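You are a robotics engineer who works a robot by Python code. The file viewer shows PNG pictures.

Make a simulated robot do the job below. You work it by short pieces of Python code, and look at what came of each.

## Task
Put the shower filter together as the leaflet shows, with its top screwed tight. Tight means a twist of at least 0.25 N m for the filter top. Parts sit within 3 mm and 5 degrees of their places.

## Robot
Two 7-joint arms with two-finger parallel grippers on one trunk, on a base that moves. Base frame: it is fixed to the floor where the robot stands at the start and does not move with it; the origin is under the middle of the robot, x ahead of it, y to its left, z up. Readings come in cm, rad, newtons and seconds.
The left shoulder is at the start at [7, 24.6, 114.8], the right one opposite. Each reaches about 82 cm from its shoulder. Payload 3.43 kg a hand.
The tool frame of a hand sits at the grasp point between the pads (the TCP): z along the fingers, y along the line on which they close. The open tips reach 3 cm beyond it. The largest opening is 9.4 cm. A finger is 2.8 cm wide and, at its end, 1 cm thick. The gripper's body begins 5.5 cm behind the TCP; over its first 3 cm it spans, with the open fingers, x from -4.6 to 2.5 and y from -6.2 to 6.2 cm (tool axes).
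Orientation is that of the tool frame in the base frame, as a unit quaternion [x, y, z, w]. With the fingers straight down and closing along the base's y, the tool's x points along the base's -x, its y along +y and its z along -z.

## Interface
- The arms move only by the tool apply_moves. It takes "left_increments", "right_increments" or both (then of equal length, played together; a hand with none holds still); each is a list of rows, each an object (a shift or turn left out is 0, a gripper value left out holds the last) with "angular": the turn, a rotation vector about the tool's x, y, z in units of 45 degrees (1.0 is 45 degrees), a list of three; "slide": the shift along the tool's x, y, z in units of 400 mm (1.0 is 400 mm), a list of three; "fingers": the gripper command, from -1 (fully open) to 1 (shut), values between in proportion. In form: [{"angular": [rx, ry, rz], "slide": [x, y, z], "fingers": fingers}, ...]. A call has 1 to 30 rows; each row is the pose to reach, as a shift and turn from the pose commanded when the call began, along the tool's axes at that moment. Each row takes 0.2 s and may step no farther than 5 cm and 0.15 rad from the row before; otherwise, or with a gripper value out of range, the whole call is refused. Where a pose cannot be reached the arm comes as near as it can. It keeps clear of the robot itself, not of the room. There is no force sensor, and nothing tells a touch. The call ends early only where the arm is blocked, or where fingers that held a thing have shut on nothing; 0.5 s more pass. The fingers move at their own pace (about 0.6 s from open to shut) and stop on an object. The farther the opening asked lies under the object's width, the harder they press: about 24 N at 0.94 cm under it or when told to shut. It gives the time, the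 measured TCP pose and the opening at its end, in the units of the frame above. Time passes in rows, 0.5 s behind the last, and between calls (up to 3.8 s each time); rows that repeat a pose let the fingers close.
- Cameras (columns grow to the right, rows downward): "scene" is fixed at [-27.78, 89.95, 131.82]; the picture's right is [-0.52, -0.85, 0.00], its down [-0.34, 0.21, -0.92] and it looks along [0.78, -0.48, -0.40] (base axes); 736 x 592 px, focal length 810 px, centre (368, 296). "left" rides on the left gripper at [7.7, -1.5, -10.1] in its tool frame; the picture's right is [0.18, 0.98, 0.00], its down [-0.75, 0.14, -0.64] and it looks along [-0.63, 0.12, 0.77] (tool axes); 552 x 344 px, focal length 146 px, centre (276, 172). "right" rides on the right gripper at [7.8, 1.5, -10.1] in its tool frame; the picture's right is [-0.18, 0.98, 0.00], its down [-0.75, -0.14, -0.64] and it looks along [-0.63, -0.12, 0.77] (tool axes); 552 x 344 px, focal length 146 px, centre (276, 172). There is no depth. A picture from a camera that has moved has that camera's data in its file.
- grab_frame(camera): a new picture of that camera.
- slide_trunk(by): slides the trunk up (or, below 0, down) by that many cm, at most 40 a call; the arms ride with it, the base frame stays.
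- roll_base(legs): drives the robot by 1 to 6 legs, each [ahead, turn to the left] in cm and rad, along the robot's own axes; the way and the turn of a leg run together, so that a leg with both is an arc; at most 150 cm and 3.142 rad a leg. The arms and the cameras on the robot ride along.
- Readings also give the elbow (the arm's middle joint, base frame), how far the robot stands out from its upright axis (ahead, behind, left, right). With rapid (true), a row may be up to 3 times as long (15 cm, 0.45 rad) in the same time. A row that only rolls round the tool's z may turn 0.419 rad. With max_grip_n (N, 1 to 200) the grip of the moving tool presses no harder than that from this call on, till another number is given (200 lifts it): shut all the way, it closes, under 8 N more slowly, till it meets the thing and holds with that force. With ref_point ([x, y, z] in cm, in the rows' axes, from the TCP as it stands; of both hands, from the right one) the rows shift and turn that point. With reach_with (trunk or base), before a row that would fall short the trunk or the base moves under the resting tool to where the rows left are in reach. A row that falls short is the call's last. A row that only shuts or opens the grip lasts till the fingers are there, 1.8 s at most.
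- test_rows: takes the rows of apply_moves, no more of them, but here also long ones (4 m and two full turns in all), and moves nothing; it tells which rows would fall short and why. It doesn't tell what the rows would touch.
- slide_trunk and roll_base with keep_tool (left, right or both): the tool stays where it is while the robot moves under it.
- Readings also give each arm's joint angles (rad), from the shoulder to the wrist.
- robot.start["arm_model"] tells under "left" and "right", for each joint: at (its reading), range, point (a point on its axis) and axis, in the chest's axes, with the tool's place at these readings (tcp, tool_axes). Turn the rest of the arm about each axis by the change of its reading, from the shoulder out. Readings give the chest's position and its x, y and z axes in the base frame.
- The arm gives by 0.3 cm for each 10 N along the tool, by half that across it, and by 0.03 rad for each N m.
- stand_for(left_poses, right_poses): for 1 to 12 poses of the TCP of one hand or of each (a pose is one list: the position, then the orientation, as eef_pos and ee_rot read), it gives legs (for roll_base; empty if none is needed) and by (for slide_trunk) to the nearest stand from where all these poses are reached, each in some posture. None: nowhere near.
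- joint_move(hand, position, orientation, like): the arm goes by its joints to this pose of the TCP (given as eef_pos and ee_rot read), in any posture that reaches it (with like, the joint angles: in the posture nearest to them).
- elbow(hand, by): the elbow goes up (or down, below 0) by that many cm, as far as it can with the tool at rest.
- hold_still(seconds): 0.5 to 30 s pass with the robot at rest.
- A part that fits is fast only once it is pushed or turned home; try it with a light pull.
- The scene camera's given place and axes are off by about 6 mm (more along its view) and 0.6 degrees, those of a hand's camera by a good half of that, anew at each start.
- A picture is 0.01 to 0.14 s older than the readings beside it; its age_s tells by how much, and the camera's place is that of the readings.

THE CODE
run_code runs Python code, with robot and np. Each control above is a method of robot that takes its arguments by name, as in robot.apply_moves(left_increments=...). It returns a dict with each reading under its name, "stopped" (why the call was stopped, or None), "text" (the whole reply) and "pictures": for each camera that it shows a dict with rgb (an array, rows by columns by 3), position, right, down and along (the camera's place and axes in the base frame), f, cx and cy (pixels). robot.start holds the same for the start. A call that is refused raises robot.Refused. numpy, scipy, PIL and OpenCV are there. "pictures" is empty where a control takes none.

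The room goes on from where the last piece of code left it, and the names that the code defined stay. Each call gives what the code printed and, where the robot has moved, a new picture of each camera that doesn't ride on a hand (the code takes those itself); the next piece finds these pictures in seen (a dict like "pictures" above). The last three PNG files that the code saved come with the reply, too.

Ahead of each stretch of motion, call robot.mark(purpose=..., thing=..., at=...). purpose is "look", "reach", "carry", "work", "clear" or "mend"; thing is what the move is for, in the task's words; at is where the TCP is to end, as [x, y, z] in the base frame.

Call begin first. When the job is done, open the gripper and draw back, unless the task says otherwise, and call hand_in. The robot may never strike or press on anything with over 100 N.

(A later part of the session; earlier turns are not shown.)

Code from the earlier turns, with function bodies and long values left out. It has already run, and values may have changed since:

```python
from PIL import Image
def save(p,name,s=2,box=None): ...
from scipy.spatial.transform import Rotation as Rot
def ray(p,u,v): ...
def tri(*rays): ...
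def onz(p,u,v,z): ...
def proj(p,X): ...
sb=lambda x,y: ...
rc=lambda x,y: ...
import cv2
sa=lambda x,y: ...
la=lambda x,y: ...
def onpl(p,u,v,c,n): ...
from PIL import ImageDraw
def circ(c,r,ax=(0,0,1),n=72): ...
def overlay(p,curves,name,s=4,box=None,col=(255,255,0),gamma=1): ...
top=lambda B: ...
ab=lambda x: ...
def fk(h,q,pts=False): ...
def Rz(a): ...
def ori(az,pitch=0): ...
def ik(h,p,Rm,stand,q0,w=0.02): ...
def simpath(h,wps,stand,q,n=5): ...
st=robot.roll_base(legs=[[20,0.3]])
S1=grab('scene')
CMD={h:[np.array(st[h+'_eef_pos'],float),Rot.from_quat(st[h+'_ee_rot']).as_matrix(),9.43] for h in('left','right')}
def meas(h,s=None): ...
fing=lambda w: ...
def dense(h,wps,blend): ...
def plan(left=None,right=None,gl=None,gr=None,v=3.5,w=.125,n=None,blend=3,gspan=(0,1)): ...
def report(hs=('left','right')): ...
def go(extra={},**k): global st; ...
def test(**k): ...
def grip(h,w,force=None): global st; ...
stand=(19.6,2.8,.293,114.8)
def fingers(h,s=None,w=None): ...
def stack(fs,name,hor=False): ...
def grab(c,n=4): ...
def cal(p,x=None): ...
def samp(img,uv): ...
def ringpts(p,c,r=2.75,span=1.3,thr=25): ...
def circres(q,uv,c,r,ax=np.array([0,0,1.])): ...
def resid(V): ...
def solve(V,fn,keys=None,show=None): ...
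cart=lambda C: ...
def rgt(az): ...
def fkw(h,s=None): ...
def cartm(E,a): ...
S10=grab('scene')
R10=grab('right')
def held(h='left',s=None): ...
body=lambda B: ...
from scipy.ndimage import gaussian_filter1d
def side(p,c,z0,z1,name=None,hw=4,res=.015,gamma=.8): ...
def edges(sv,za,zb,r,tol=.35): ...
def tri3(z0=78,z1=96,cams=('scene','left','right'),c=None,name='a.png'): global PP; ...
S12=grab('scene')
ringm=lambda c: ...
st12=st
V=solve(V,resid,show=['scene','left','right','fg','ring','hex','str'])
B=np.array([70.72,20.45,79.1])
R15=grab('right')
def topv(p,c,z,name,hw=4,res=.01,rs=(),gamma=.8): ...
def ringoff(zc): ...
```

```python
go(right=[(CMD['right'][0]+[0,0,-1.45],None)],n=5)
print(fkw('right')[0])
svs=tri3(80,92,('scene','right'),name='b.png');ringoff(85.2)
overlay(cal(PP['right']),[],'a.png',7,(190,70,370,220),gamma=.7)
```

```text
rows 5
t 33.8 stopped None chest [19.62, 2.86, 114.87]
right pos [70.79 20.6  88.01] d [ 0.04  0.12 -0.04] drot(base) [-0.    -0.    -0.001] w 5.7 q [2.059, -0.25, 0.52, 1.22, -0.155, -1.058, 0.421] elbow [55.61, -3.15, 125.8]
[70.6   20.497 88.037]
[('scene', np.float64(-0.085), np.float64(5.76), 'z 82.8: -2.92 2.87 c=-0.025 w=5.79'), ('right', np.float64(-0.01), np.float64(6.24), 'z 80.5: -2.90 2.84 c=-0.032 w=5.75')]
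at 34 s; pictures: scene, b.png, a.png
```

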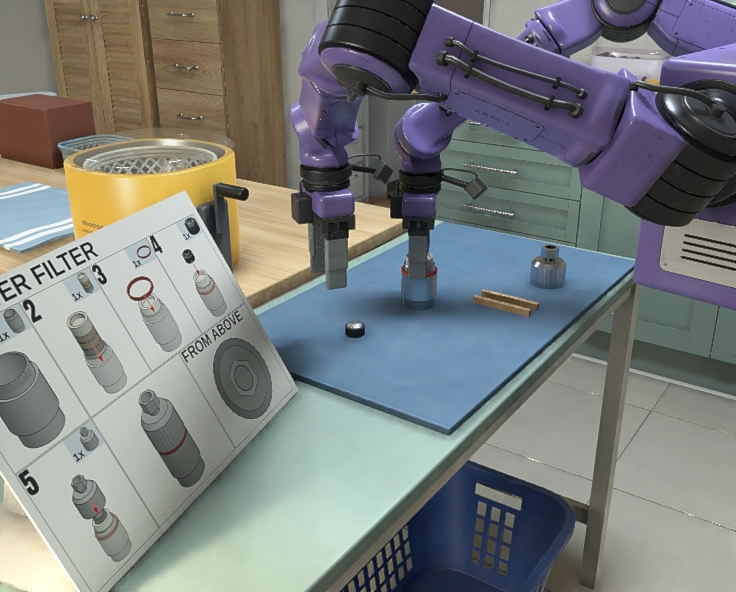

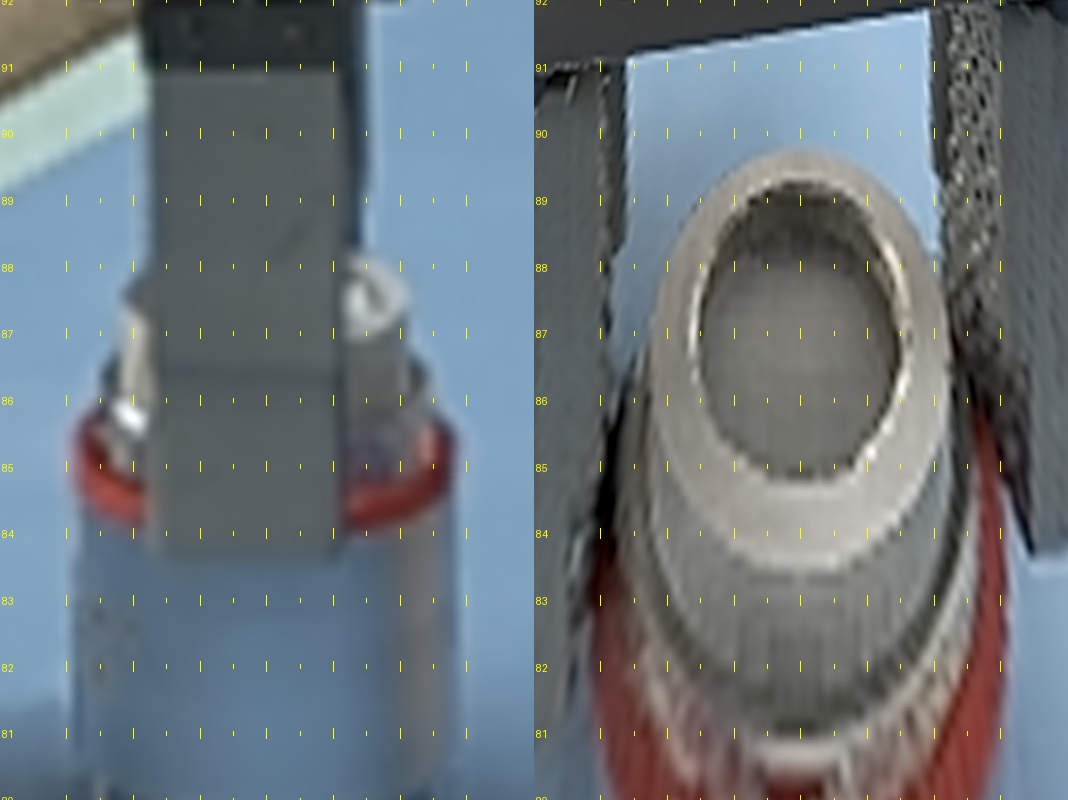

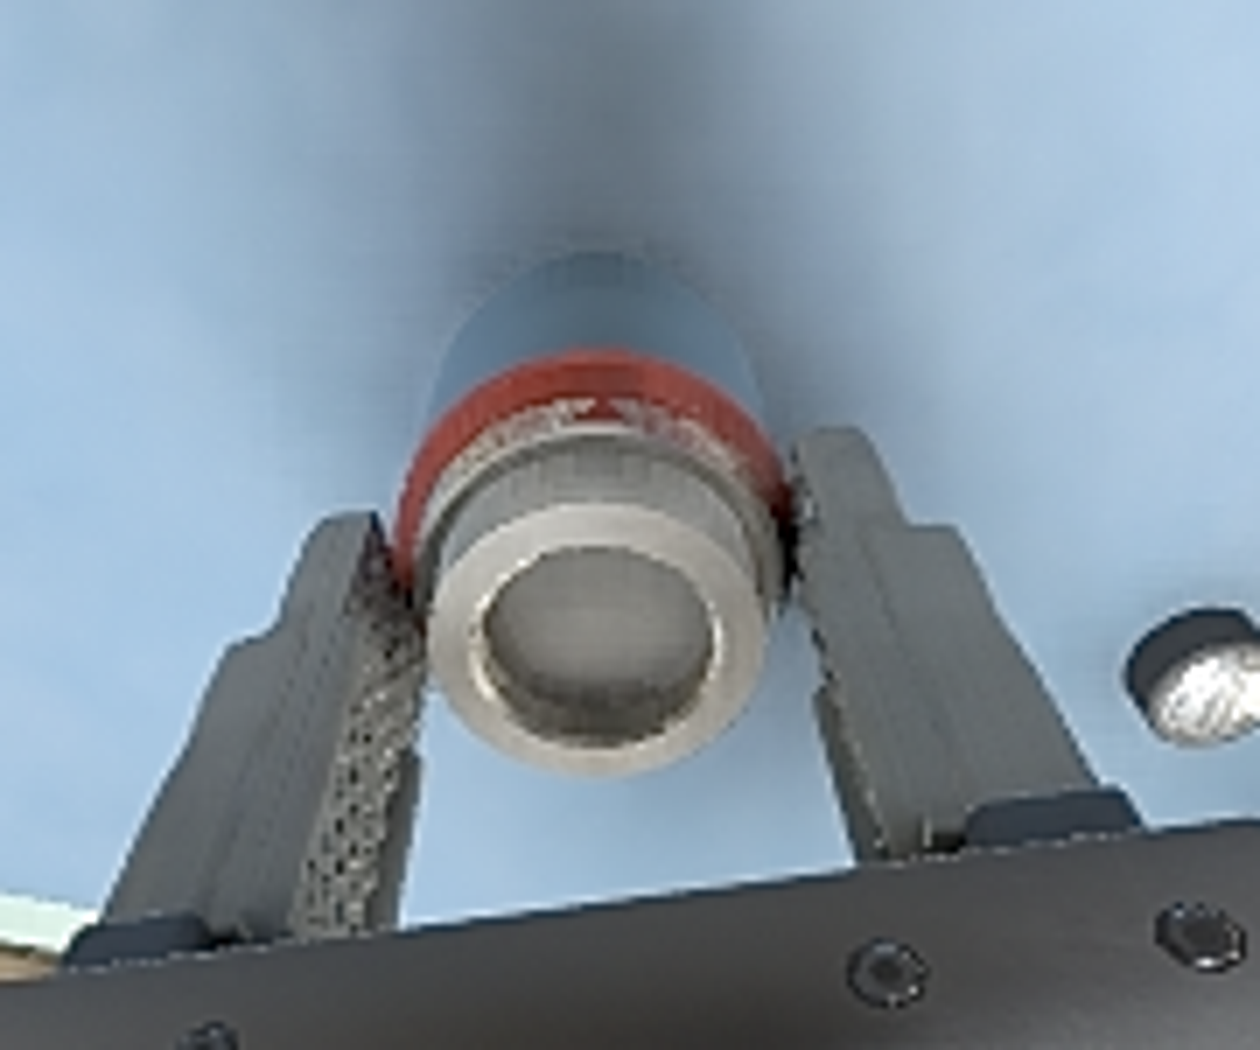

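```python
R16=PP['right'];S16=PP['scene']
topv(R16,B,87.6,'a1.png',hw=3,rs=(1.5,2.15));topv(R16,B,86.9,'a2.png',hw=3,rs=(1.5,));topv(R10,V['hex'],85.75,'a3.png',hw=3,rs=(1.3,1.5));stack(['a1.png','a2.png','a3.png'],'a.png',True)
def toolview(p,h,s,name,y=0):
    t,Rm=meas(h,s);res=.04;xs=np.arange(-14,14,res);zs=np.arange(-32,5,res)
    X=t+xs[None,:,None]*Rm[:,0]+zs[:,None,None]*Rm[:,2]+y*Rm[:,1]
    m=(proj(cal(p),X)-.5).astype('float32');a=cv2.remap(p['rgb'].astype('float32'),m[...,0],m[...,1],cv2.INTER_CUBIC).clip(0,255)
    im=Image.fromarray((255*(a/255)**.7).astype('uint8'));dr=ImageDraw.Draw(im)
    for x in range(-12,13,2):
        dr.text(((x+14)/res,2),str(x),fill=(255,255,0))
        for z in range(-30,5,2):
            u,v=(x+14)/res,(z+32)/res;dr.ellipse([u-1,v-1,u+1,v+1],fill=(255,255,0));dr.text((2,v-5),str(z),fill=(255,255,0))
    im.save(name)
toolview(S12,'right',st12,'b1.png');toolview(S10,'left',S10['st'],'b2.png');stack(['b1.png','b2.png'],'b.png',True)
side(S1,V['str'],77.5,83,'c1.png');side(S1,V['hex'],77.5,87,'c2.png');side(S12,B,77.5,90,'c3.png');stack(['c1.png','c2.png','c3.png'],'c.png',True)
```

```text
at 34 s; pictures: a.png, b.png, c.png
```

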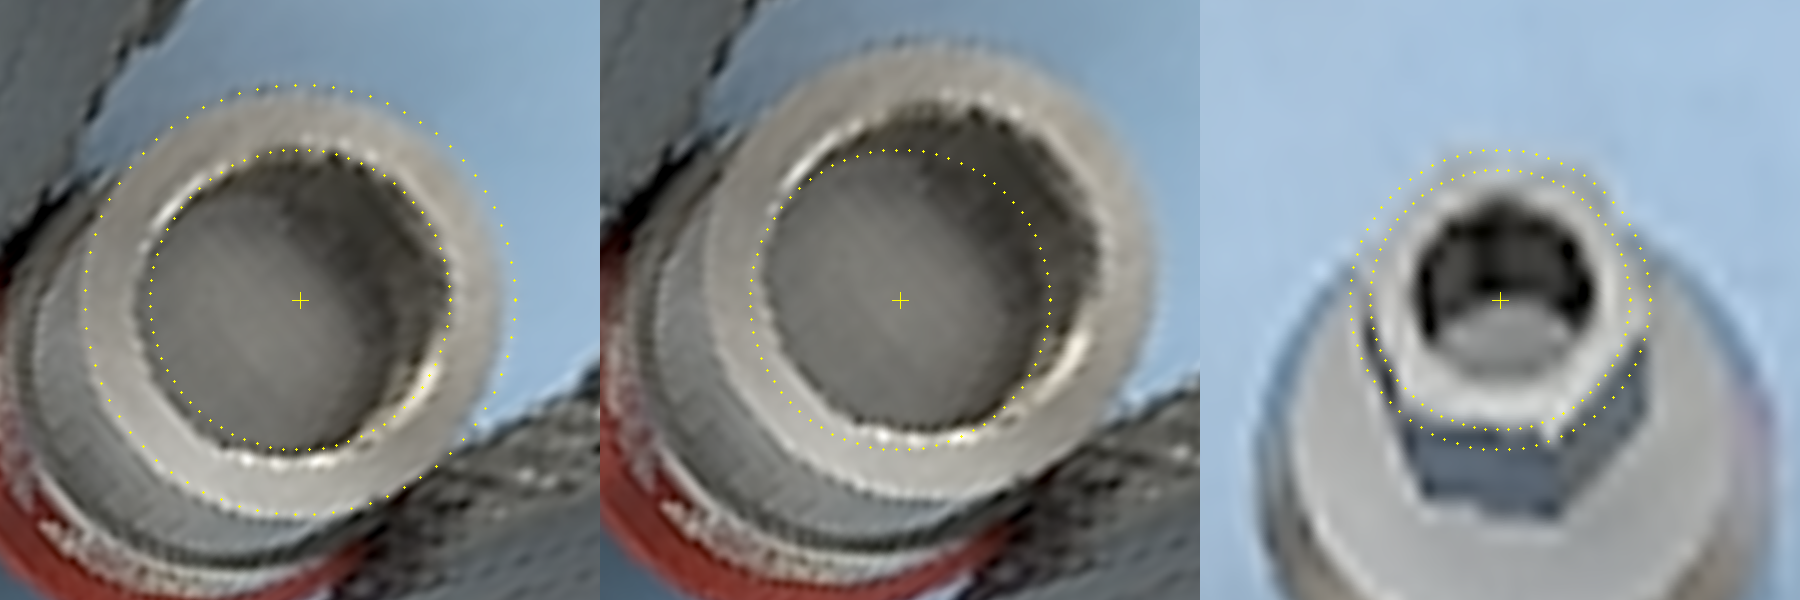

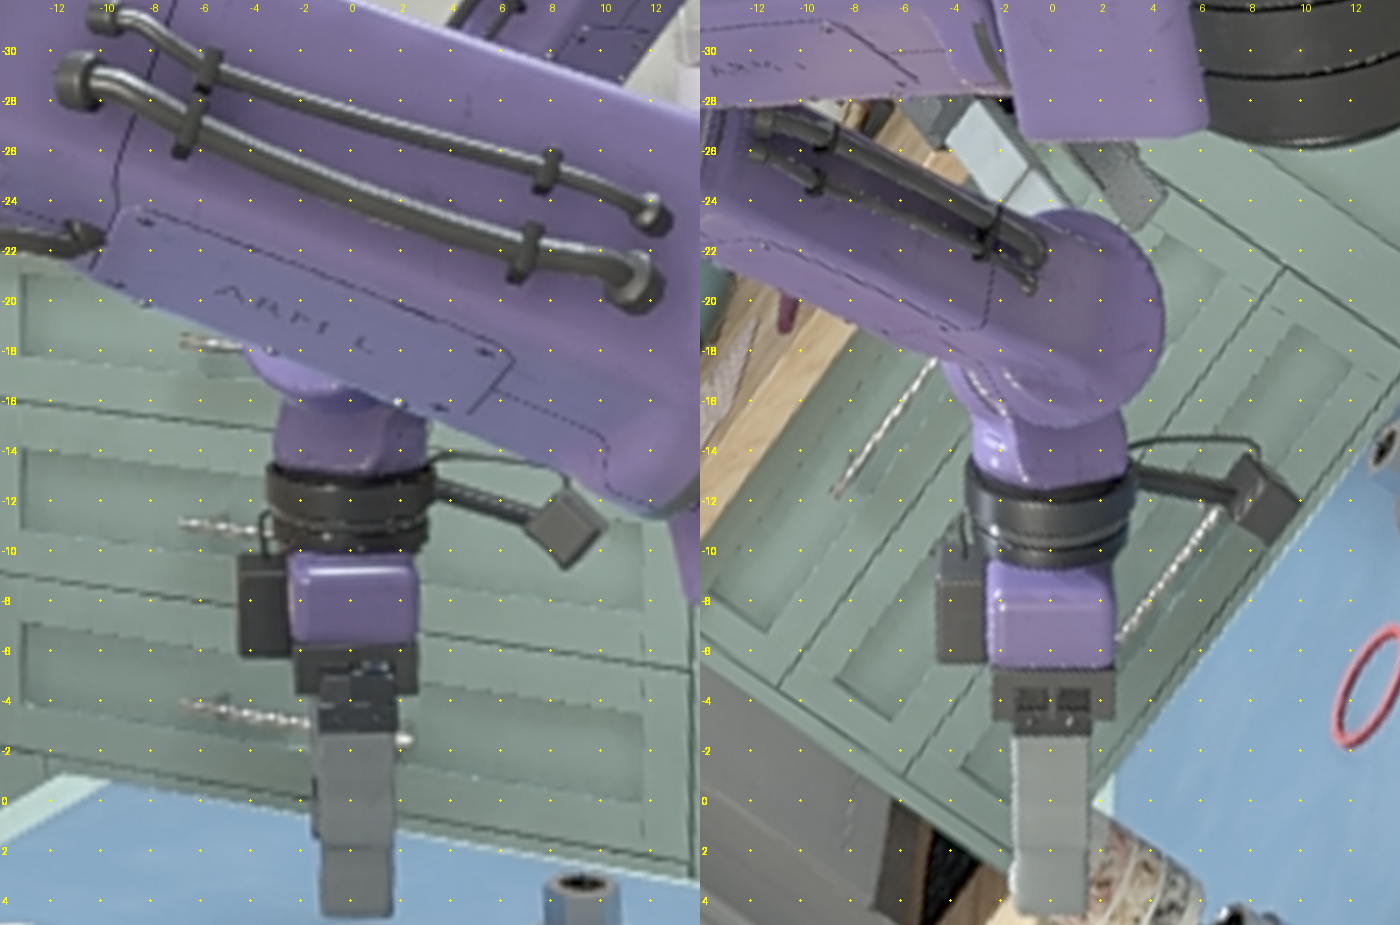

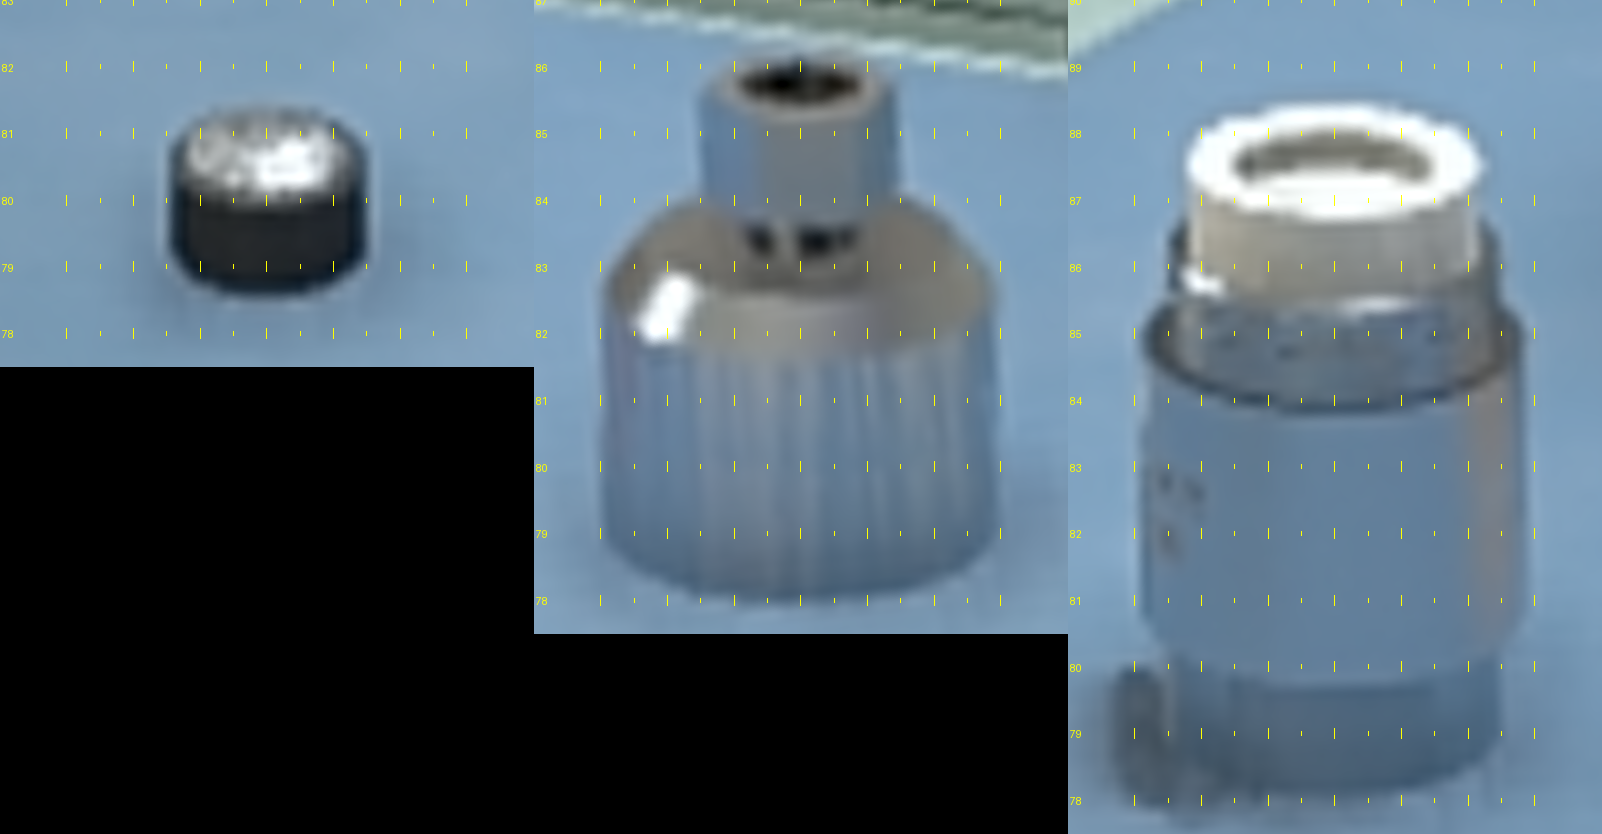

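```python
robot.mark(purpose='clear',thing='red sealing ring',at=(CMD['right'][0]+[0,0,6]).tolist())
grip('right',7.8)
T=V['hex'].copy();St=V['str'].copy();RT=ori(335)
kw=dict(right=[(CMD['right'][0]+[0,0,6.5],None),((T[0]+1,T[1]+6,94),ori(305)),((T[0],T[1],90.5),RT)],left=[((St[0]-.3,St[1]+.8,88),None),((St[0]+.05,St[1],83.05),None)],gl=4.8,blend=2.5)
test(**kw)
robot.mark(purpose='reach',thing='strainer (black mesh washer)',at=[St[0],St[1],83.0])
go(**kw)
print(fkw('left')[0],fkw('right')[0])
svs=tri3(77.5,86,('scene','left'),c=St,name='b.png');L17=PP['left'];S17=PP['scene'];R17=grab('right')
overlay(cal(L17),[circ([St[0],St[1],79.2],1.47),circ([St[0],St[1],80.6],1.47)]+fingers('left'),'a.png',10,(220,100,340,190),gamma=.7)
side(S17,B,78,90,'c1.png');topv(R17,T,85.75,'c2.png',rs=(1,1.5));stack(['c1.png','c2.png'],'c.png',True)
```

```text
t 34.3 stopped None chest [19.62, 2.85, 114.87]
right pos [70.8  20.6  88.01] d [ 0.05  0.12 -0.04] drot(base) [ 0.002  0.001 -0.001] w 7.78 q [2.059, -0.251, 0.518, 1.218, -0.157, -1.058, 0.421] elbow [55.61, -3.15, 125.8]
19 every row is in reach
rows 19
t 38.6 stopped None chest [19.64, 2.84, 114.93]
left pos [66.48 35.07 83.04] d [-0.076  0.012 -0.01 ] drot(base) [ 0.001 -0.002  0.003] w 4.8 q [1.868, 0.464, 0.763, 1.518, -0.904, -1.107, 2.229] elbow [41.15, 46.97, 120.77]
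right pos [66.42 -3.66 90.47] d [-0.084  0.154 -0.03 ] drot(base) [0.    0.    0.003] w 7.78 q [2.316, 0.663, 0.56, 2.094, -0.944, -1.065, -1.112] elbow [56.59, -28.86, 129.17]
[66.516 35.095 83.013] [66.294 -3.739 90.448]
at 39 s; pictures: scene, b.png, a.png, c.png
```

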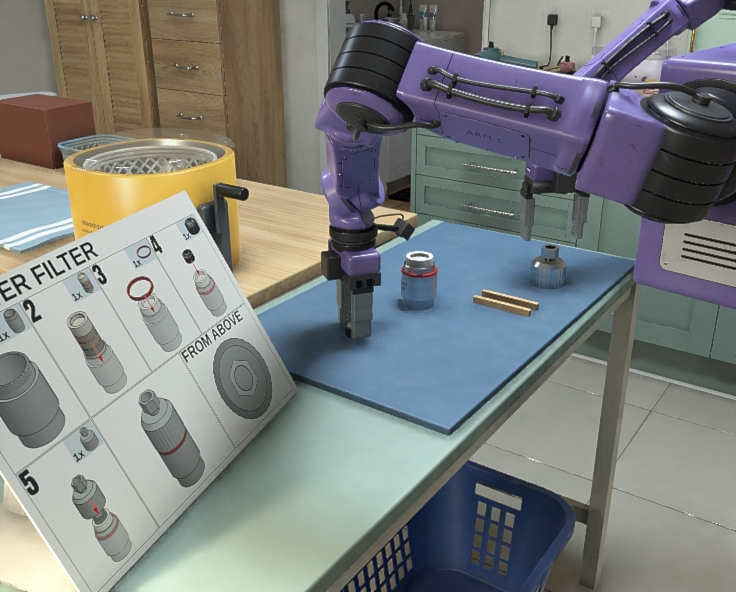

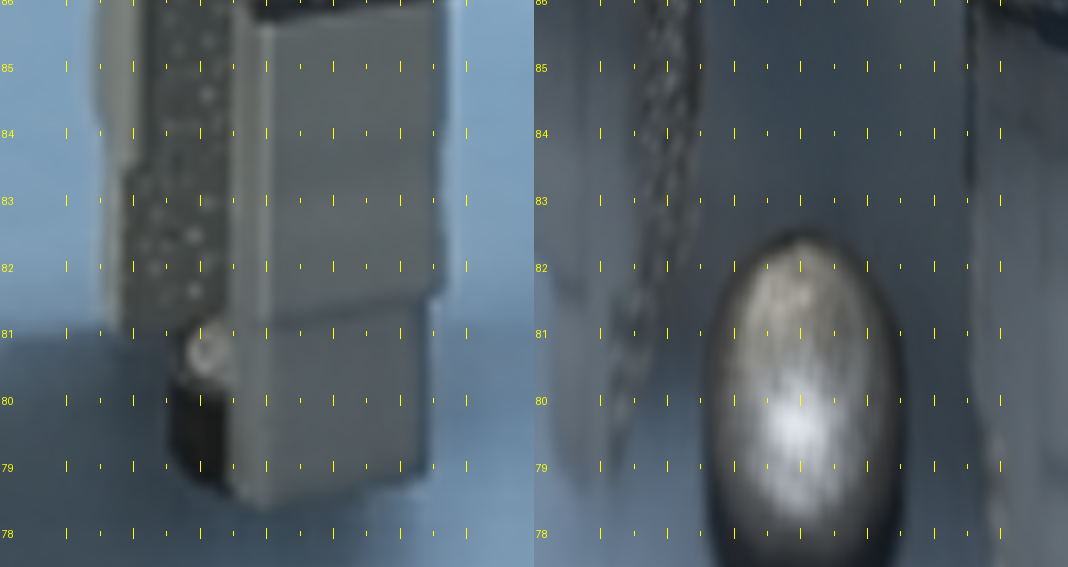

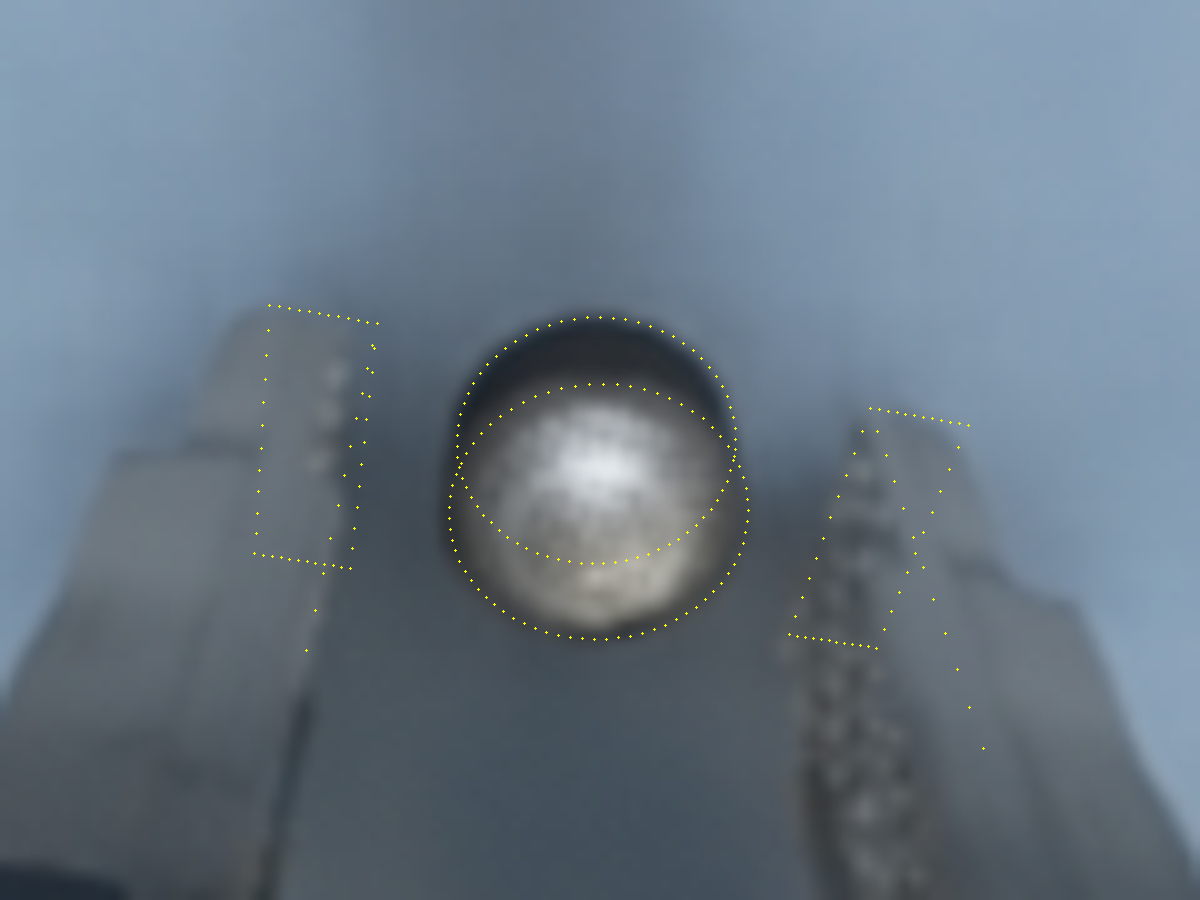

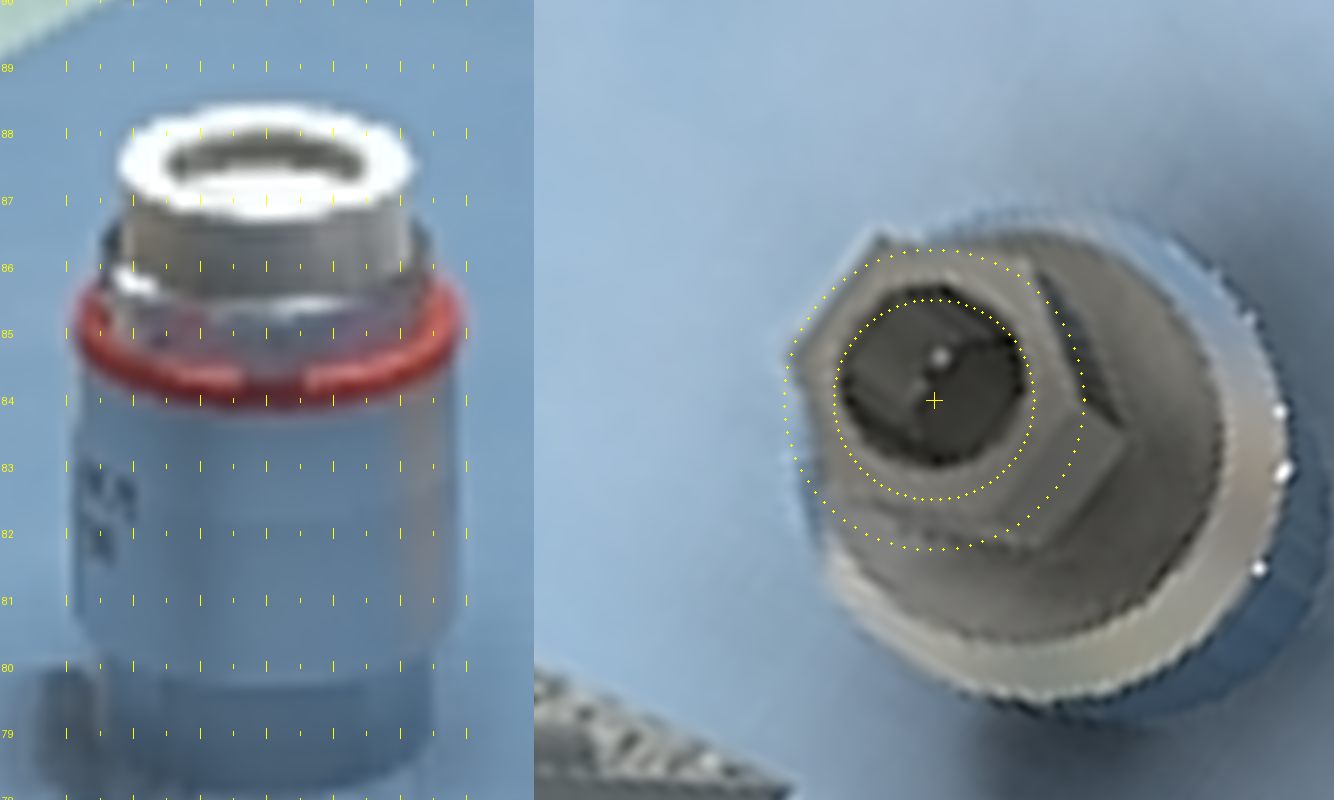

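```python
grip('left',2.2)
L18=grab('left');S18=grab('scene')
robot.mark(purpose='carry',thing='strainer (black mesh washer)',at=[B[0],B[1],90.8])
go(left=[(CMD['left'][0]+[0,-.3,7],None),((B[0]-1.5,B[1]+5,93.5),None),((B[0],B[1],91.95),None)],v=2.6)
print(fkw('left')[0])
svs=tri3(83,92,('scene','left'),name='b1.png');side(S18,St,74.6,83.6,'b2.png');stack(['b1.png','b2.png'],'b.png',True)
overlay(L18,[],'a1.png',8,(225,90,335,190),gamma=.7);overlay(PP['left'],[],'a2.png',8,(225,90,335,190),gamma=.7);stack(['a1.png','a2.png'],'a.png',True)
```

```text
t 39.2 stopped None chest [19.62, 2.84, 114.93]
left pos [66.42 35.05 82.89] d [-0.136 -0.008 -0.16 ] drot(base) [ 0.001 -0.002  0.003] w 2.85 q [1.869, 0.466, 0.761, 1.524, -0.908, -1.103, 2.232] elbow [41.15, 46.97, 120.77]
rows 11
t 41.9 stopped None chest [19.7, 2.89, 114.98]
left pos [70.74 20.29 92.01] d [ 0.02 -0.16  0.06] drot(base) [ 0.001 -0.002  0.003] w 2.85 q [1.963, 0.124, 0.906, 1.368, -0.641, -1.307, 2.443] elbow [45.38, 37.56, 124.07]
[70.673 20.302 91.912]
at 42 s; pictures: scene, b.png, a.png
```

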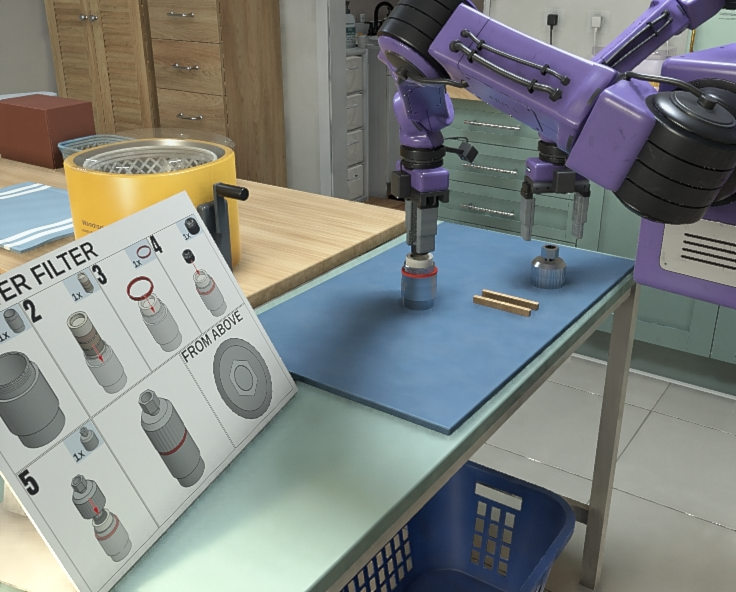

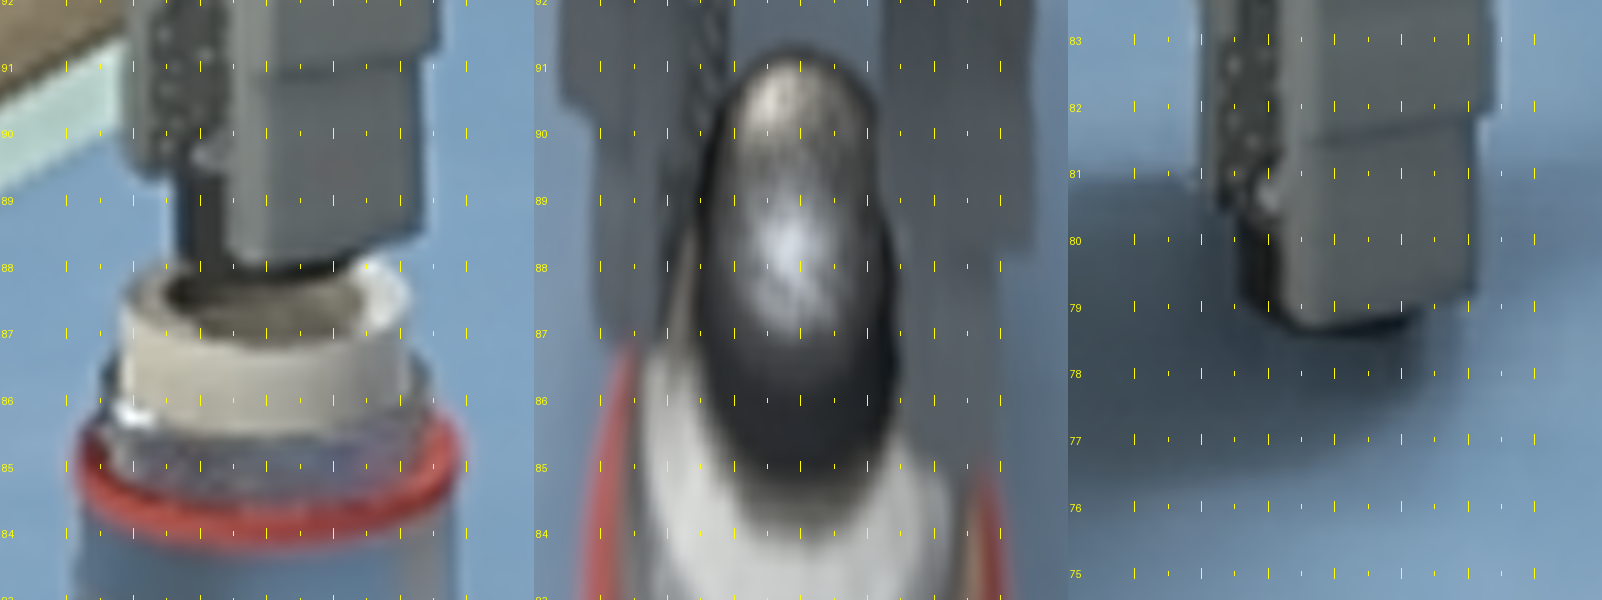

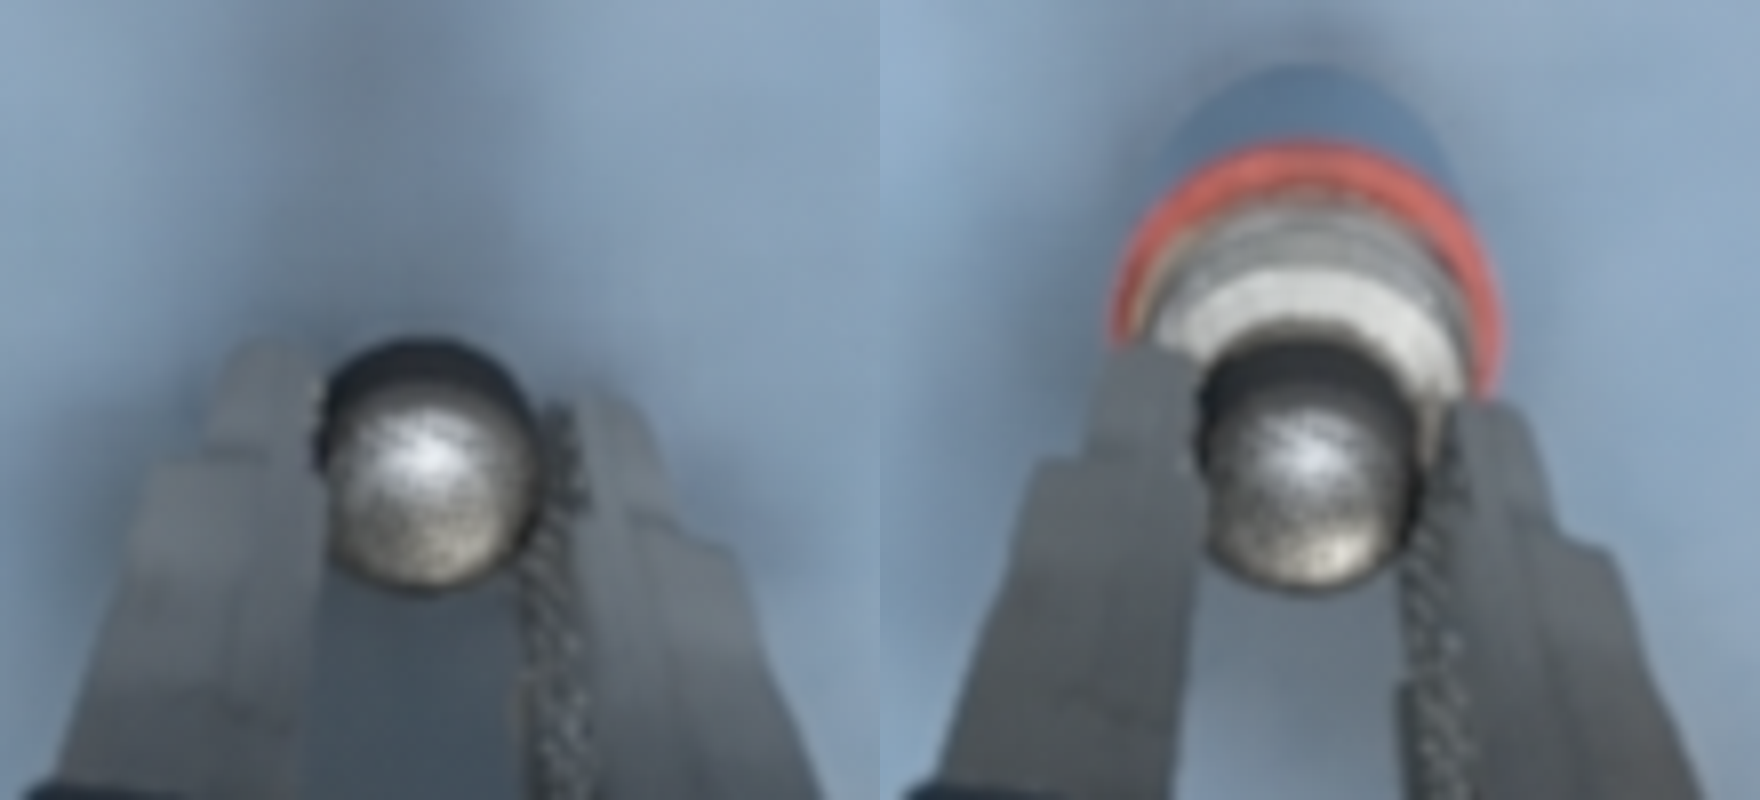

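```python
go(left=[(CMD['left'][0]+[0,.05,-.45],None)],n=2)
print(fkw('left')[0])
svs=tri3(83,92,('scene','left'),name='b.png')
```

```text
rows 2
t 42.6 stopped None chest [19.7, 2.89, 114.98]
left pos [70.81 20.55 91.62] d [0.09 0.05 0.12] drot(base) [ 0.001 -0.002  0.003] w 2.85 q [1.96, 0.126, 0.901, 1.368, -0.648, -1.3, 2.44] elbow [45.49, 37.34, 124.23]
[70.727 20.548 91.655]
at 43 s; pictures: scene, b.png
```

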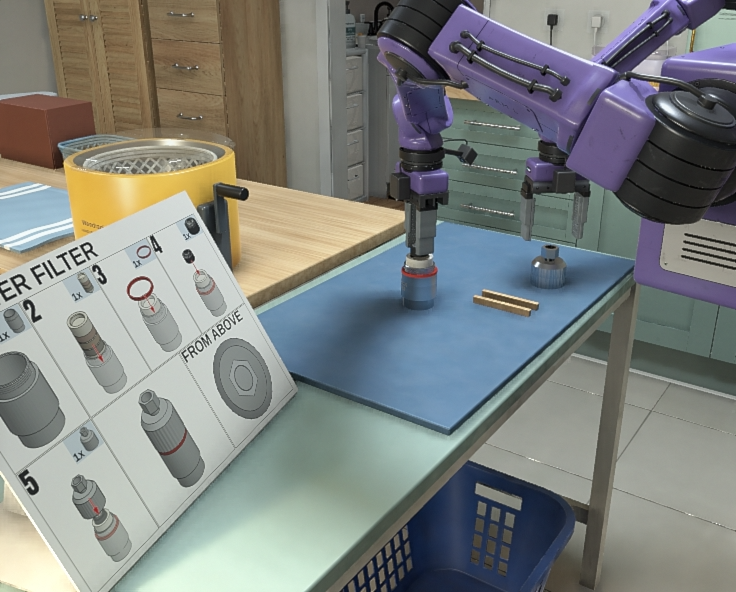

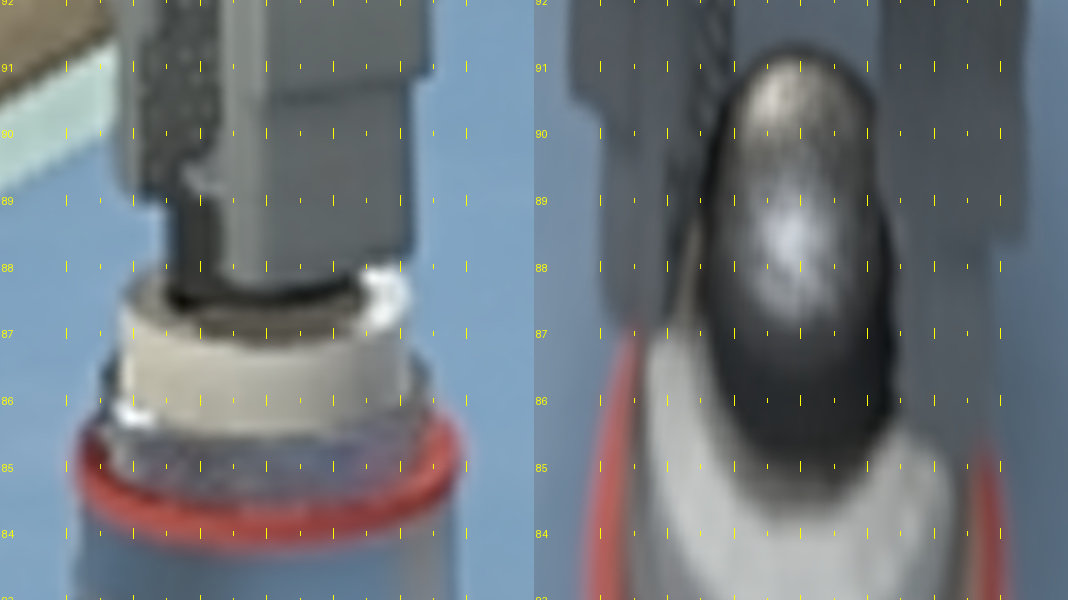

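```python
go(left=[(CMD['left'][0]+[0,-.02,-.98],None)],n=4)
print(fkw('left')[0])
svs=tri3(83,92,('scene','left'),name='b.png')
overlay(L18,[],'a1.png',8,(225,90,335,190),gamma=.7);overlay(PP['left'],[],'a2.png',8,(225,90,335,190),gamma=.7);stack(['a1.png','a2.png'],'a.png',True)
```

```text
rows 4
t 43.6 stopped None chest [19.68, 2.88, 114.98]
left pos [70.59 20.57 90.61] d [-0.13  0.09  0.09] drot(base) [ 0.001 -0.002  0.003] w 2.85 q [1.946, 0.12, 0.888, 1.367, -0.658, -1.278, 2.435] elbow [45.28, 37.66, 124.01]
[70.576 20.556 90.633]
at 44 s; pictures: scene, b.png, a.png
```

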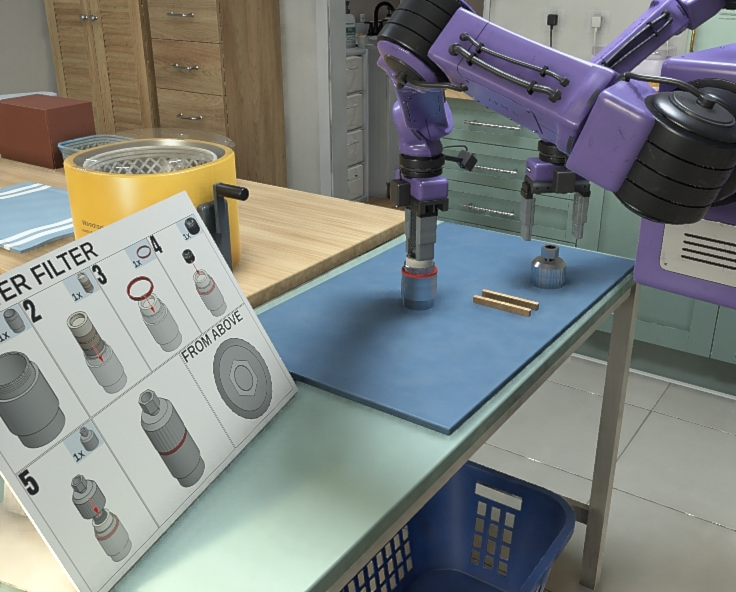

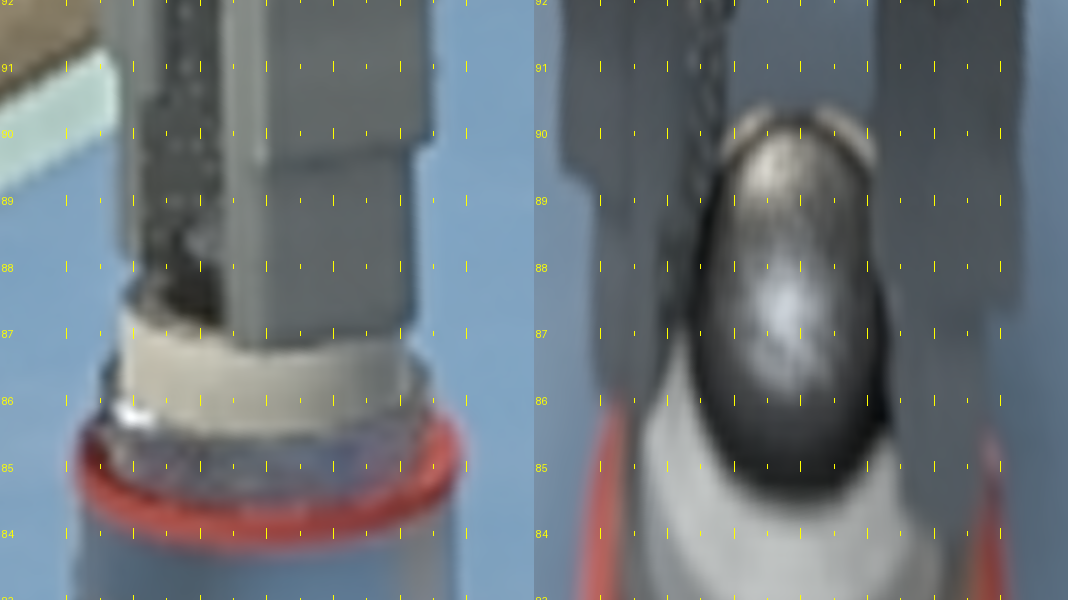

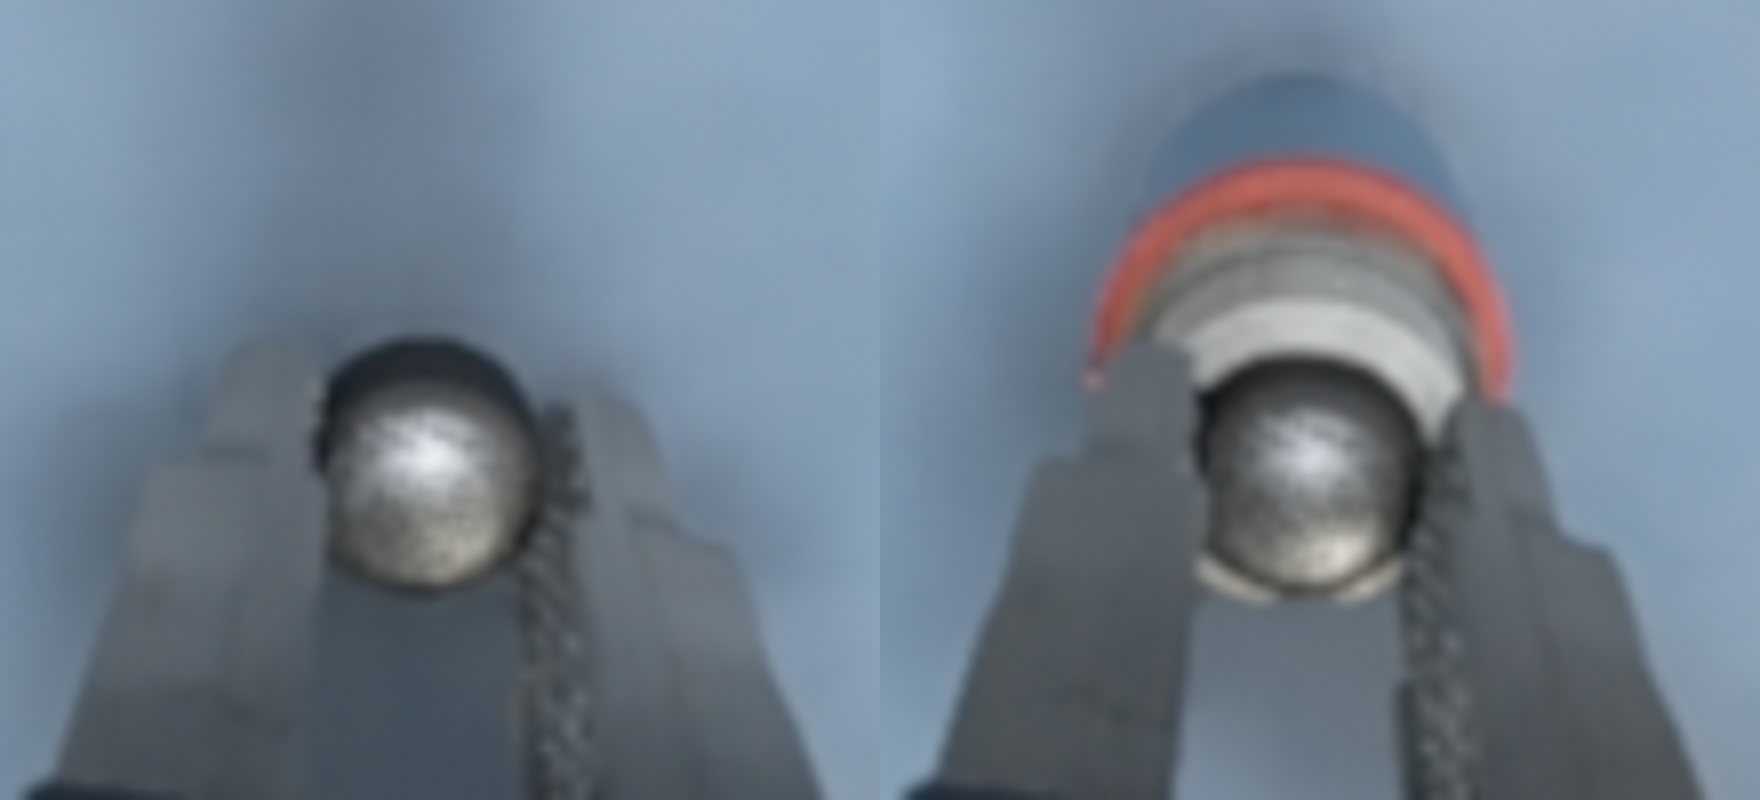

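```python
RH=ori(-82,72);pH=np.array([B[0]-.03,B[1],82.8])-1.5*RH[:,2];print(pH)
wl=[(CMD['left'][0]+[0,1.5,1.0],ori(-98,8)),(np.array([B[0],B[1]+4,87.5]),ori(-88,48)),(pH,RH)]
Pd,Q=dense('left',wl,3)
bp=np.array([[x,y,-5.5] for x in np.linspace(-4.6,2.5,8) for y in np.linspace(-6,6,13)]+[[x,y,z] for x in(-1.5,0,1.5) for y in(-4.2,4.2) for z in np.linspace(-5,3,9)])
o=[]
for i in range(0,401,20):
    X=Pd[i]+Rot.from_quat(Q[i]).apply(bp);o.append(np.hypot(np.clip(np.hypot(*(X[:,:2]-B[:2]).T)-2.95,0,None),np.clip(X[:,2]-88.7,0,None)).min())
print(np.round(o,1))
kw=dict(left=wl,right=[((66.58,-3.72,83.8),None)]);test(**kw)
simpath('left',[('a',*w) for w in wl],stand,np.array(st['left_joint angles']))
```

```text
[70.491 21.863 83.264]
[1.2 1.2 1.1 1.1 1.1 1.1 1.1 1.1 1.1 1.2 1.2 1.3 1.2 1.2 1.1 1.1 1.1 1.1
 1.2 1.2 1.2]
13 every row is in reach
left a          err 0.00 max 0.00 [ 1.92  0.23  0.93  1.37 -0.58 -1.27  2.34] elbow [ 44.  40. 123.]
left a          err 0.00 max 0.00 [ 1.51  0.55  1.23  1.26 -0.26 -1.18  1.89] elbow [ 40.  48. 112.]
left a          err 0.00 max 0.00 [ 1.19  0.53  1.41  1.1   0.08 -1.18  1.54] elbow [ 39.  47. 104.]
at 44 s; pictures: scene
```

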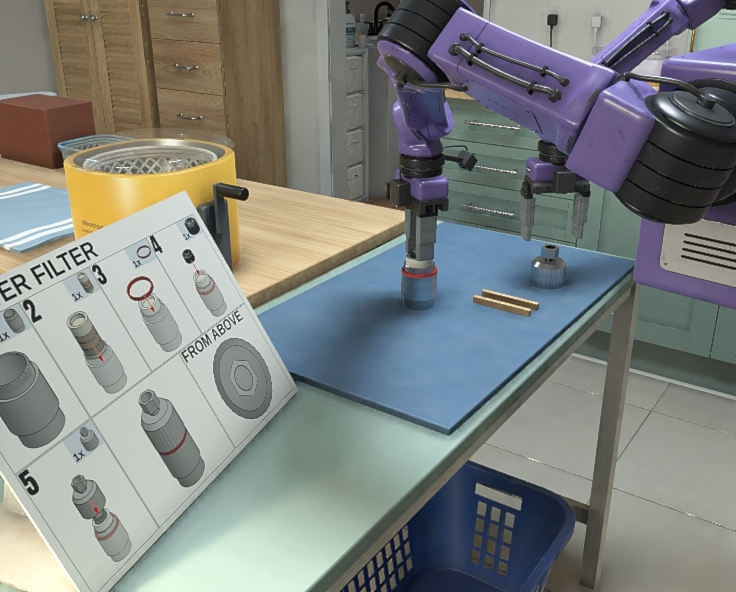

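```python
RH=ori(-77,72);pH=np.array([B[0]-.03,B[1],82.85])-1.5*RH[:,2]
robot.mark(purpose='clear',thing='strainer (black mesh washer)',at=(CMD['left'][0]+[0,1.5,1]).tolist())
grip('left',8.8)
wl=[(CMD['left'][0]+[0,1.5,1.0],ori(-98,8)),(np.array([B[0]-.3,B[1]+4,87.5]),ori(-85,48)),(pH,RH)]
robot.mark(purpose='reach',thing='filter housing and filter top',at=pH.tolist())
go(left=wl,right=[((66.58,-3.72,83.8),None)])
print(fkw('left')[0],fkw('right')[0])
svs=tri3(78,92,('scene','left'),name='b.png');R19=grab('right');L19=PP['left'];S19=PP['scene']
p,Rm=meas('right')
overlay(cal(L19),fingers('left'),'a1.png',5,(190,70,370,230),gamma=.7);overlay(cal(R19),[circ(p+Rm@[0,0,1.15],2.95),circ(p+Rm@[0,0,4.6],2.95),circ(p+Rm@[0,0,-1.95],.95)],'a2.png',5,(190,70,370,230),gamma=.7);stack(['a1.png','a2.png'],'a.png',True)
```

```text
t 44.3 stopped None chest [19.69, 2.89, 114.97]
left pos [70.57 20.44 90.51] d [-0.15 -0.04 -0.01] drot(base) [ 0.001 -0.002  0.003] w 8.78 q [1.946, 0.119, 0.887, 1.367, -0.66, -1.276, 2.435] elbow [45.45, 37.38, 123.85]
rows 13
t 47.5 stopped None chest [19.56, 2.92, 114.93]
left pos [70.41 21.94 83.3 ] d [ 0.041  0.1   -0.014] drot(base) [ 0.005 -0.002  0.003] w 8.78 q [1.138, 0.6, 1.477, 1.218, -0.026, -1.031, 1.536] elbow [37.18, 48.42, 104.09]
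right pos [66.72 -3.61 83.76] d [ 0.14  0.11 -0.04] drot(base) [ 0.     0.    -0.001] w 7.78 q [2.145, 0.59, 0.524, 2.025, -1.112, -0.902, -1.089] elbow [59.1, -26.74, 126.5]
[70.2   22.019 83.337] [66.403 -3.628 83.824]
at 47 s; pictures: scene, b.png, a.png
```

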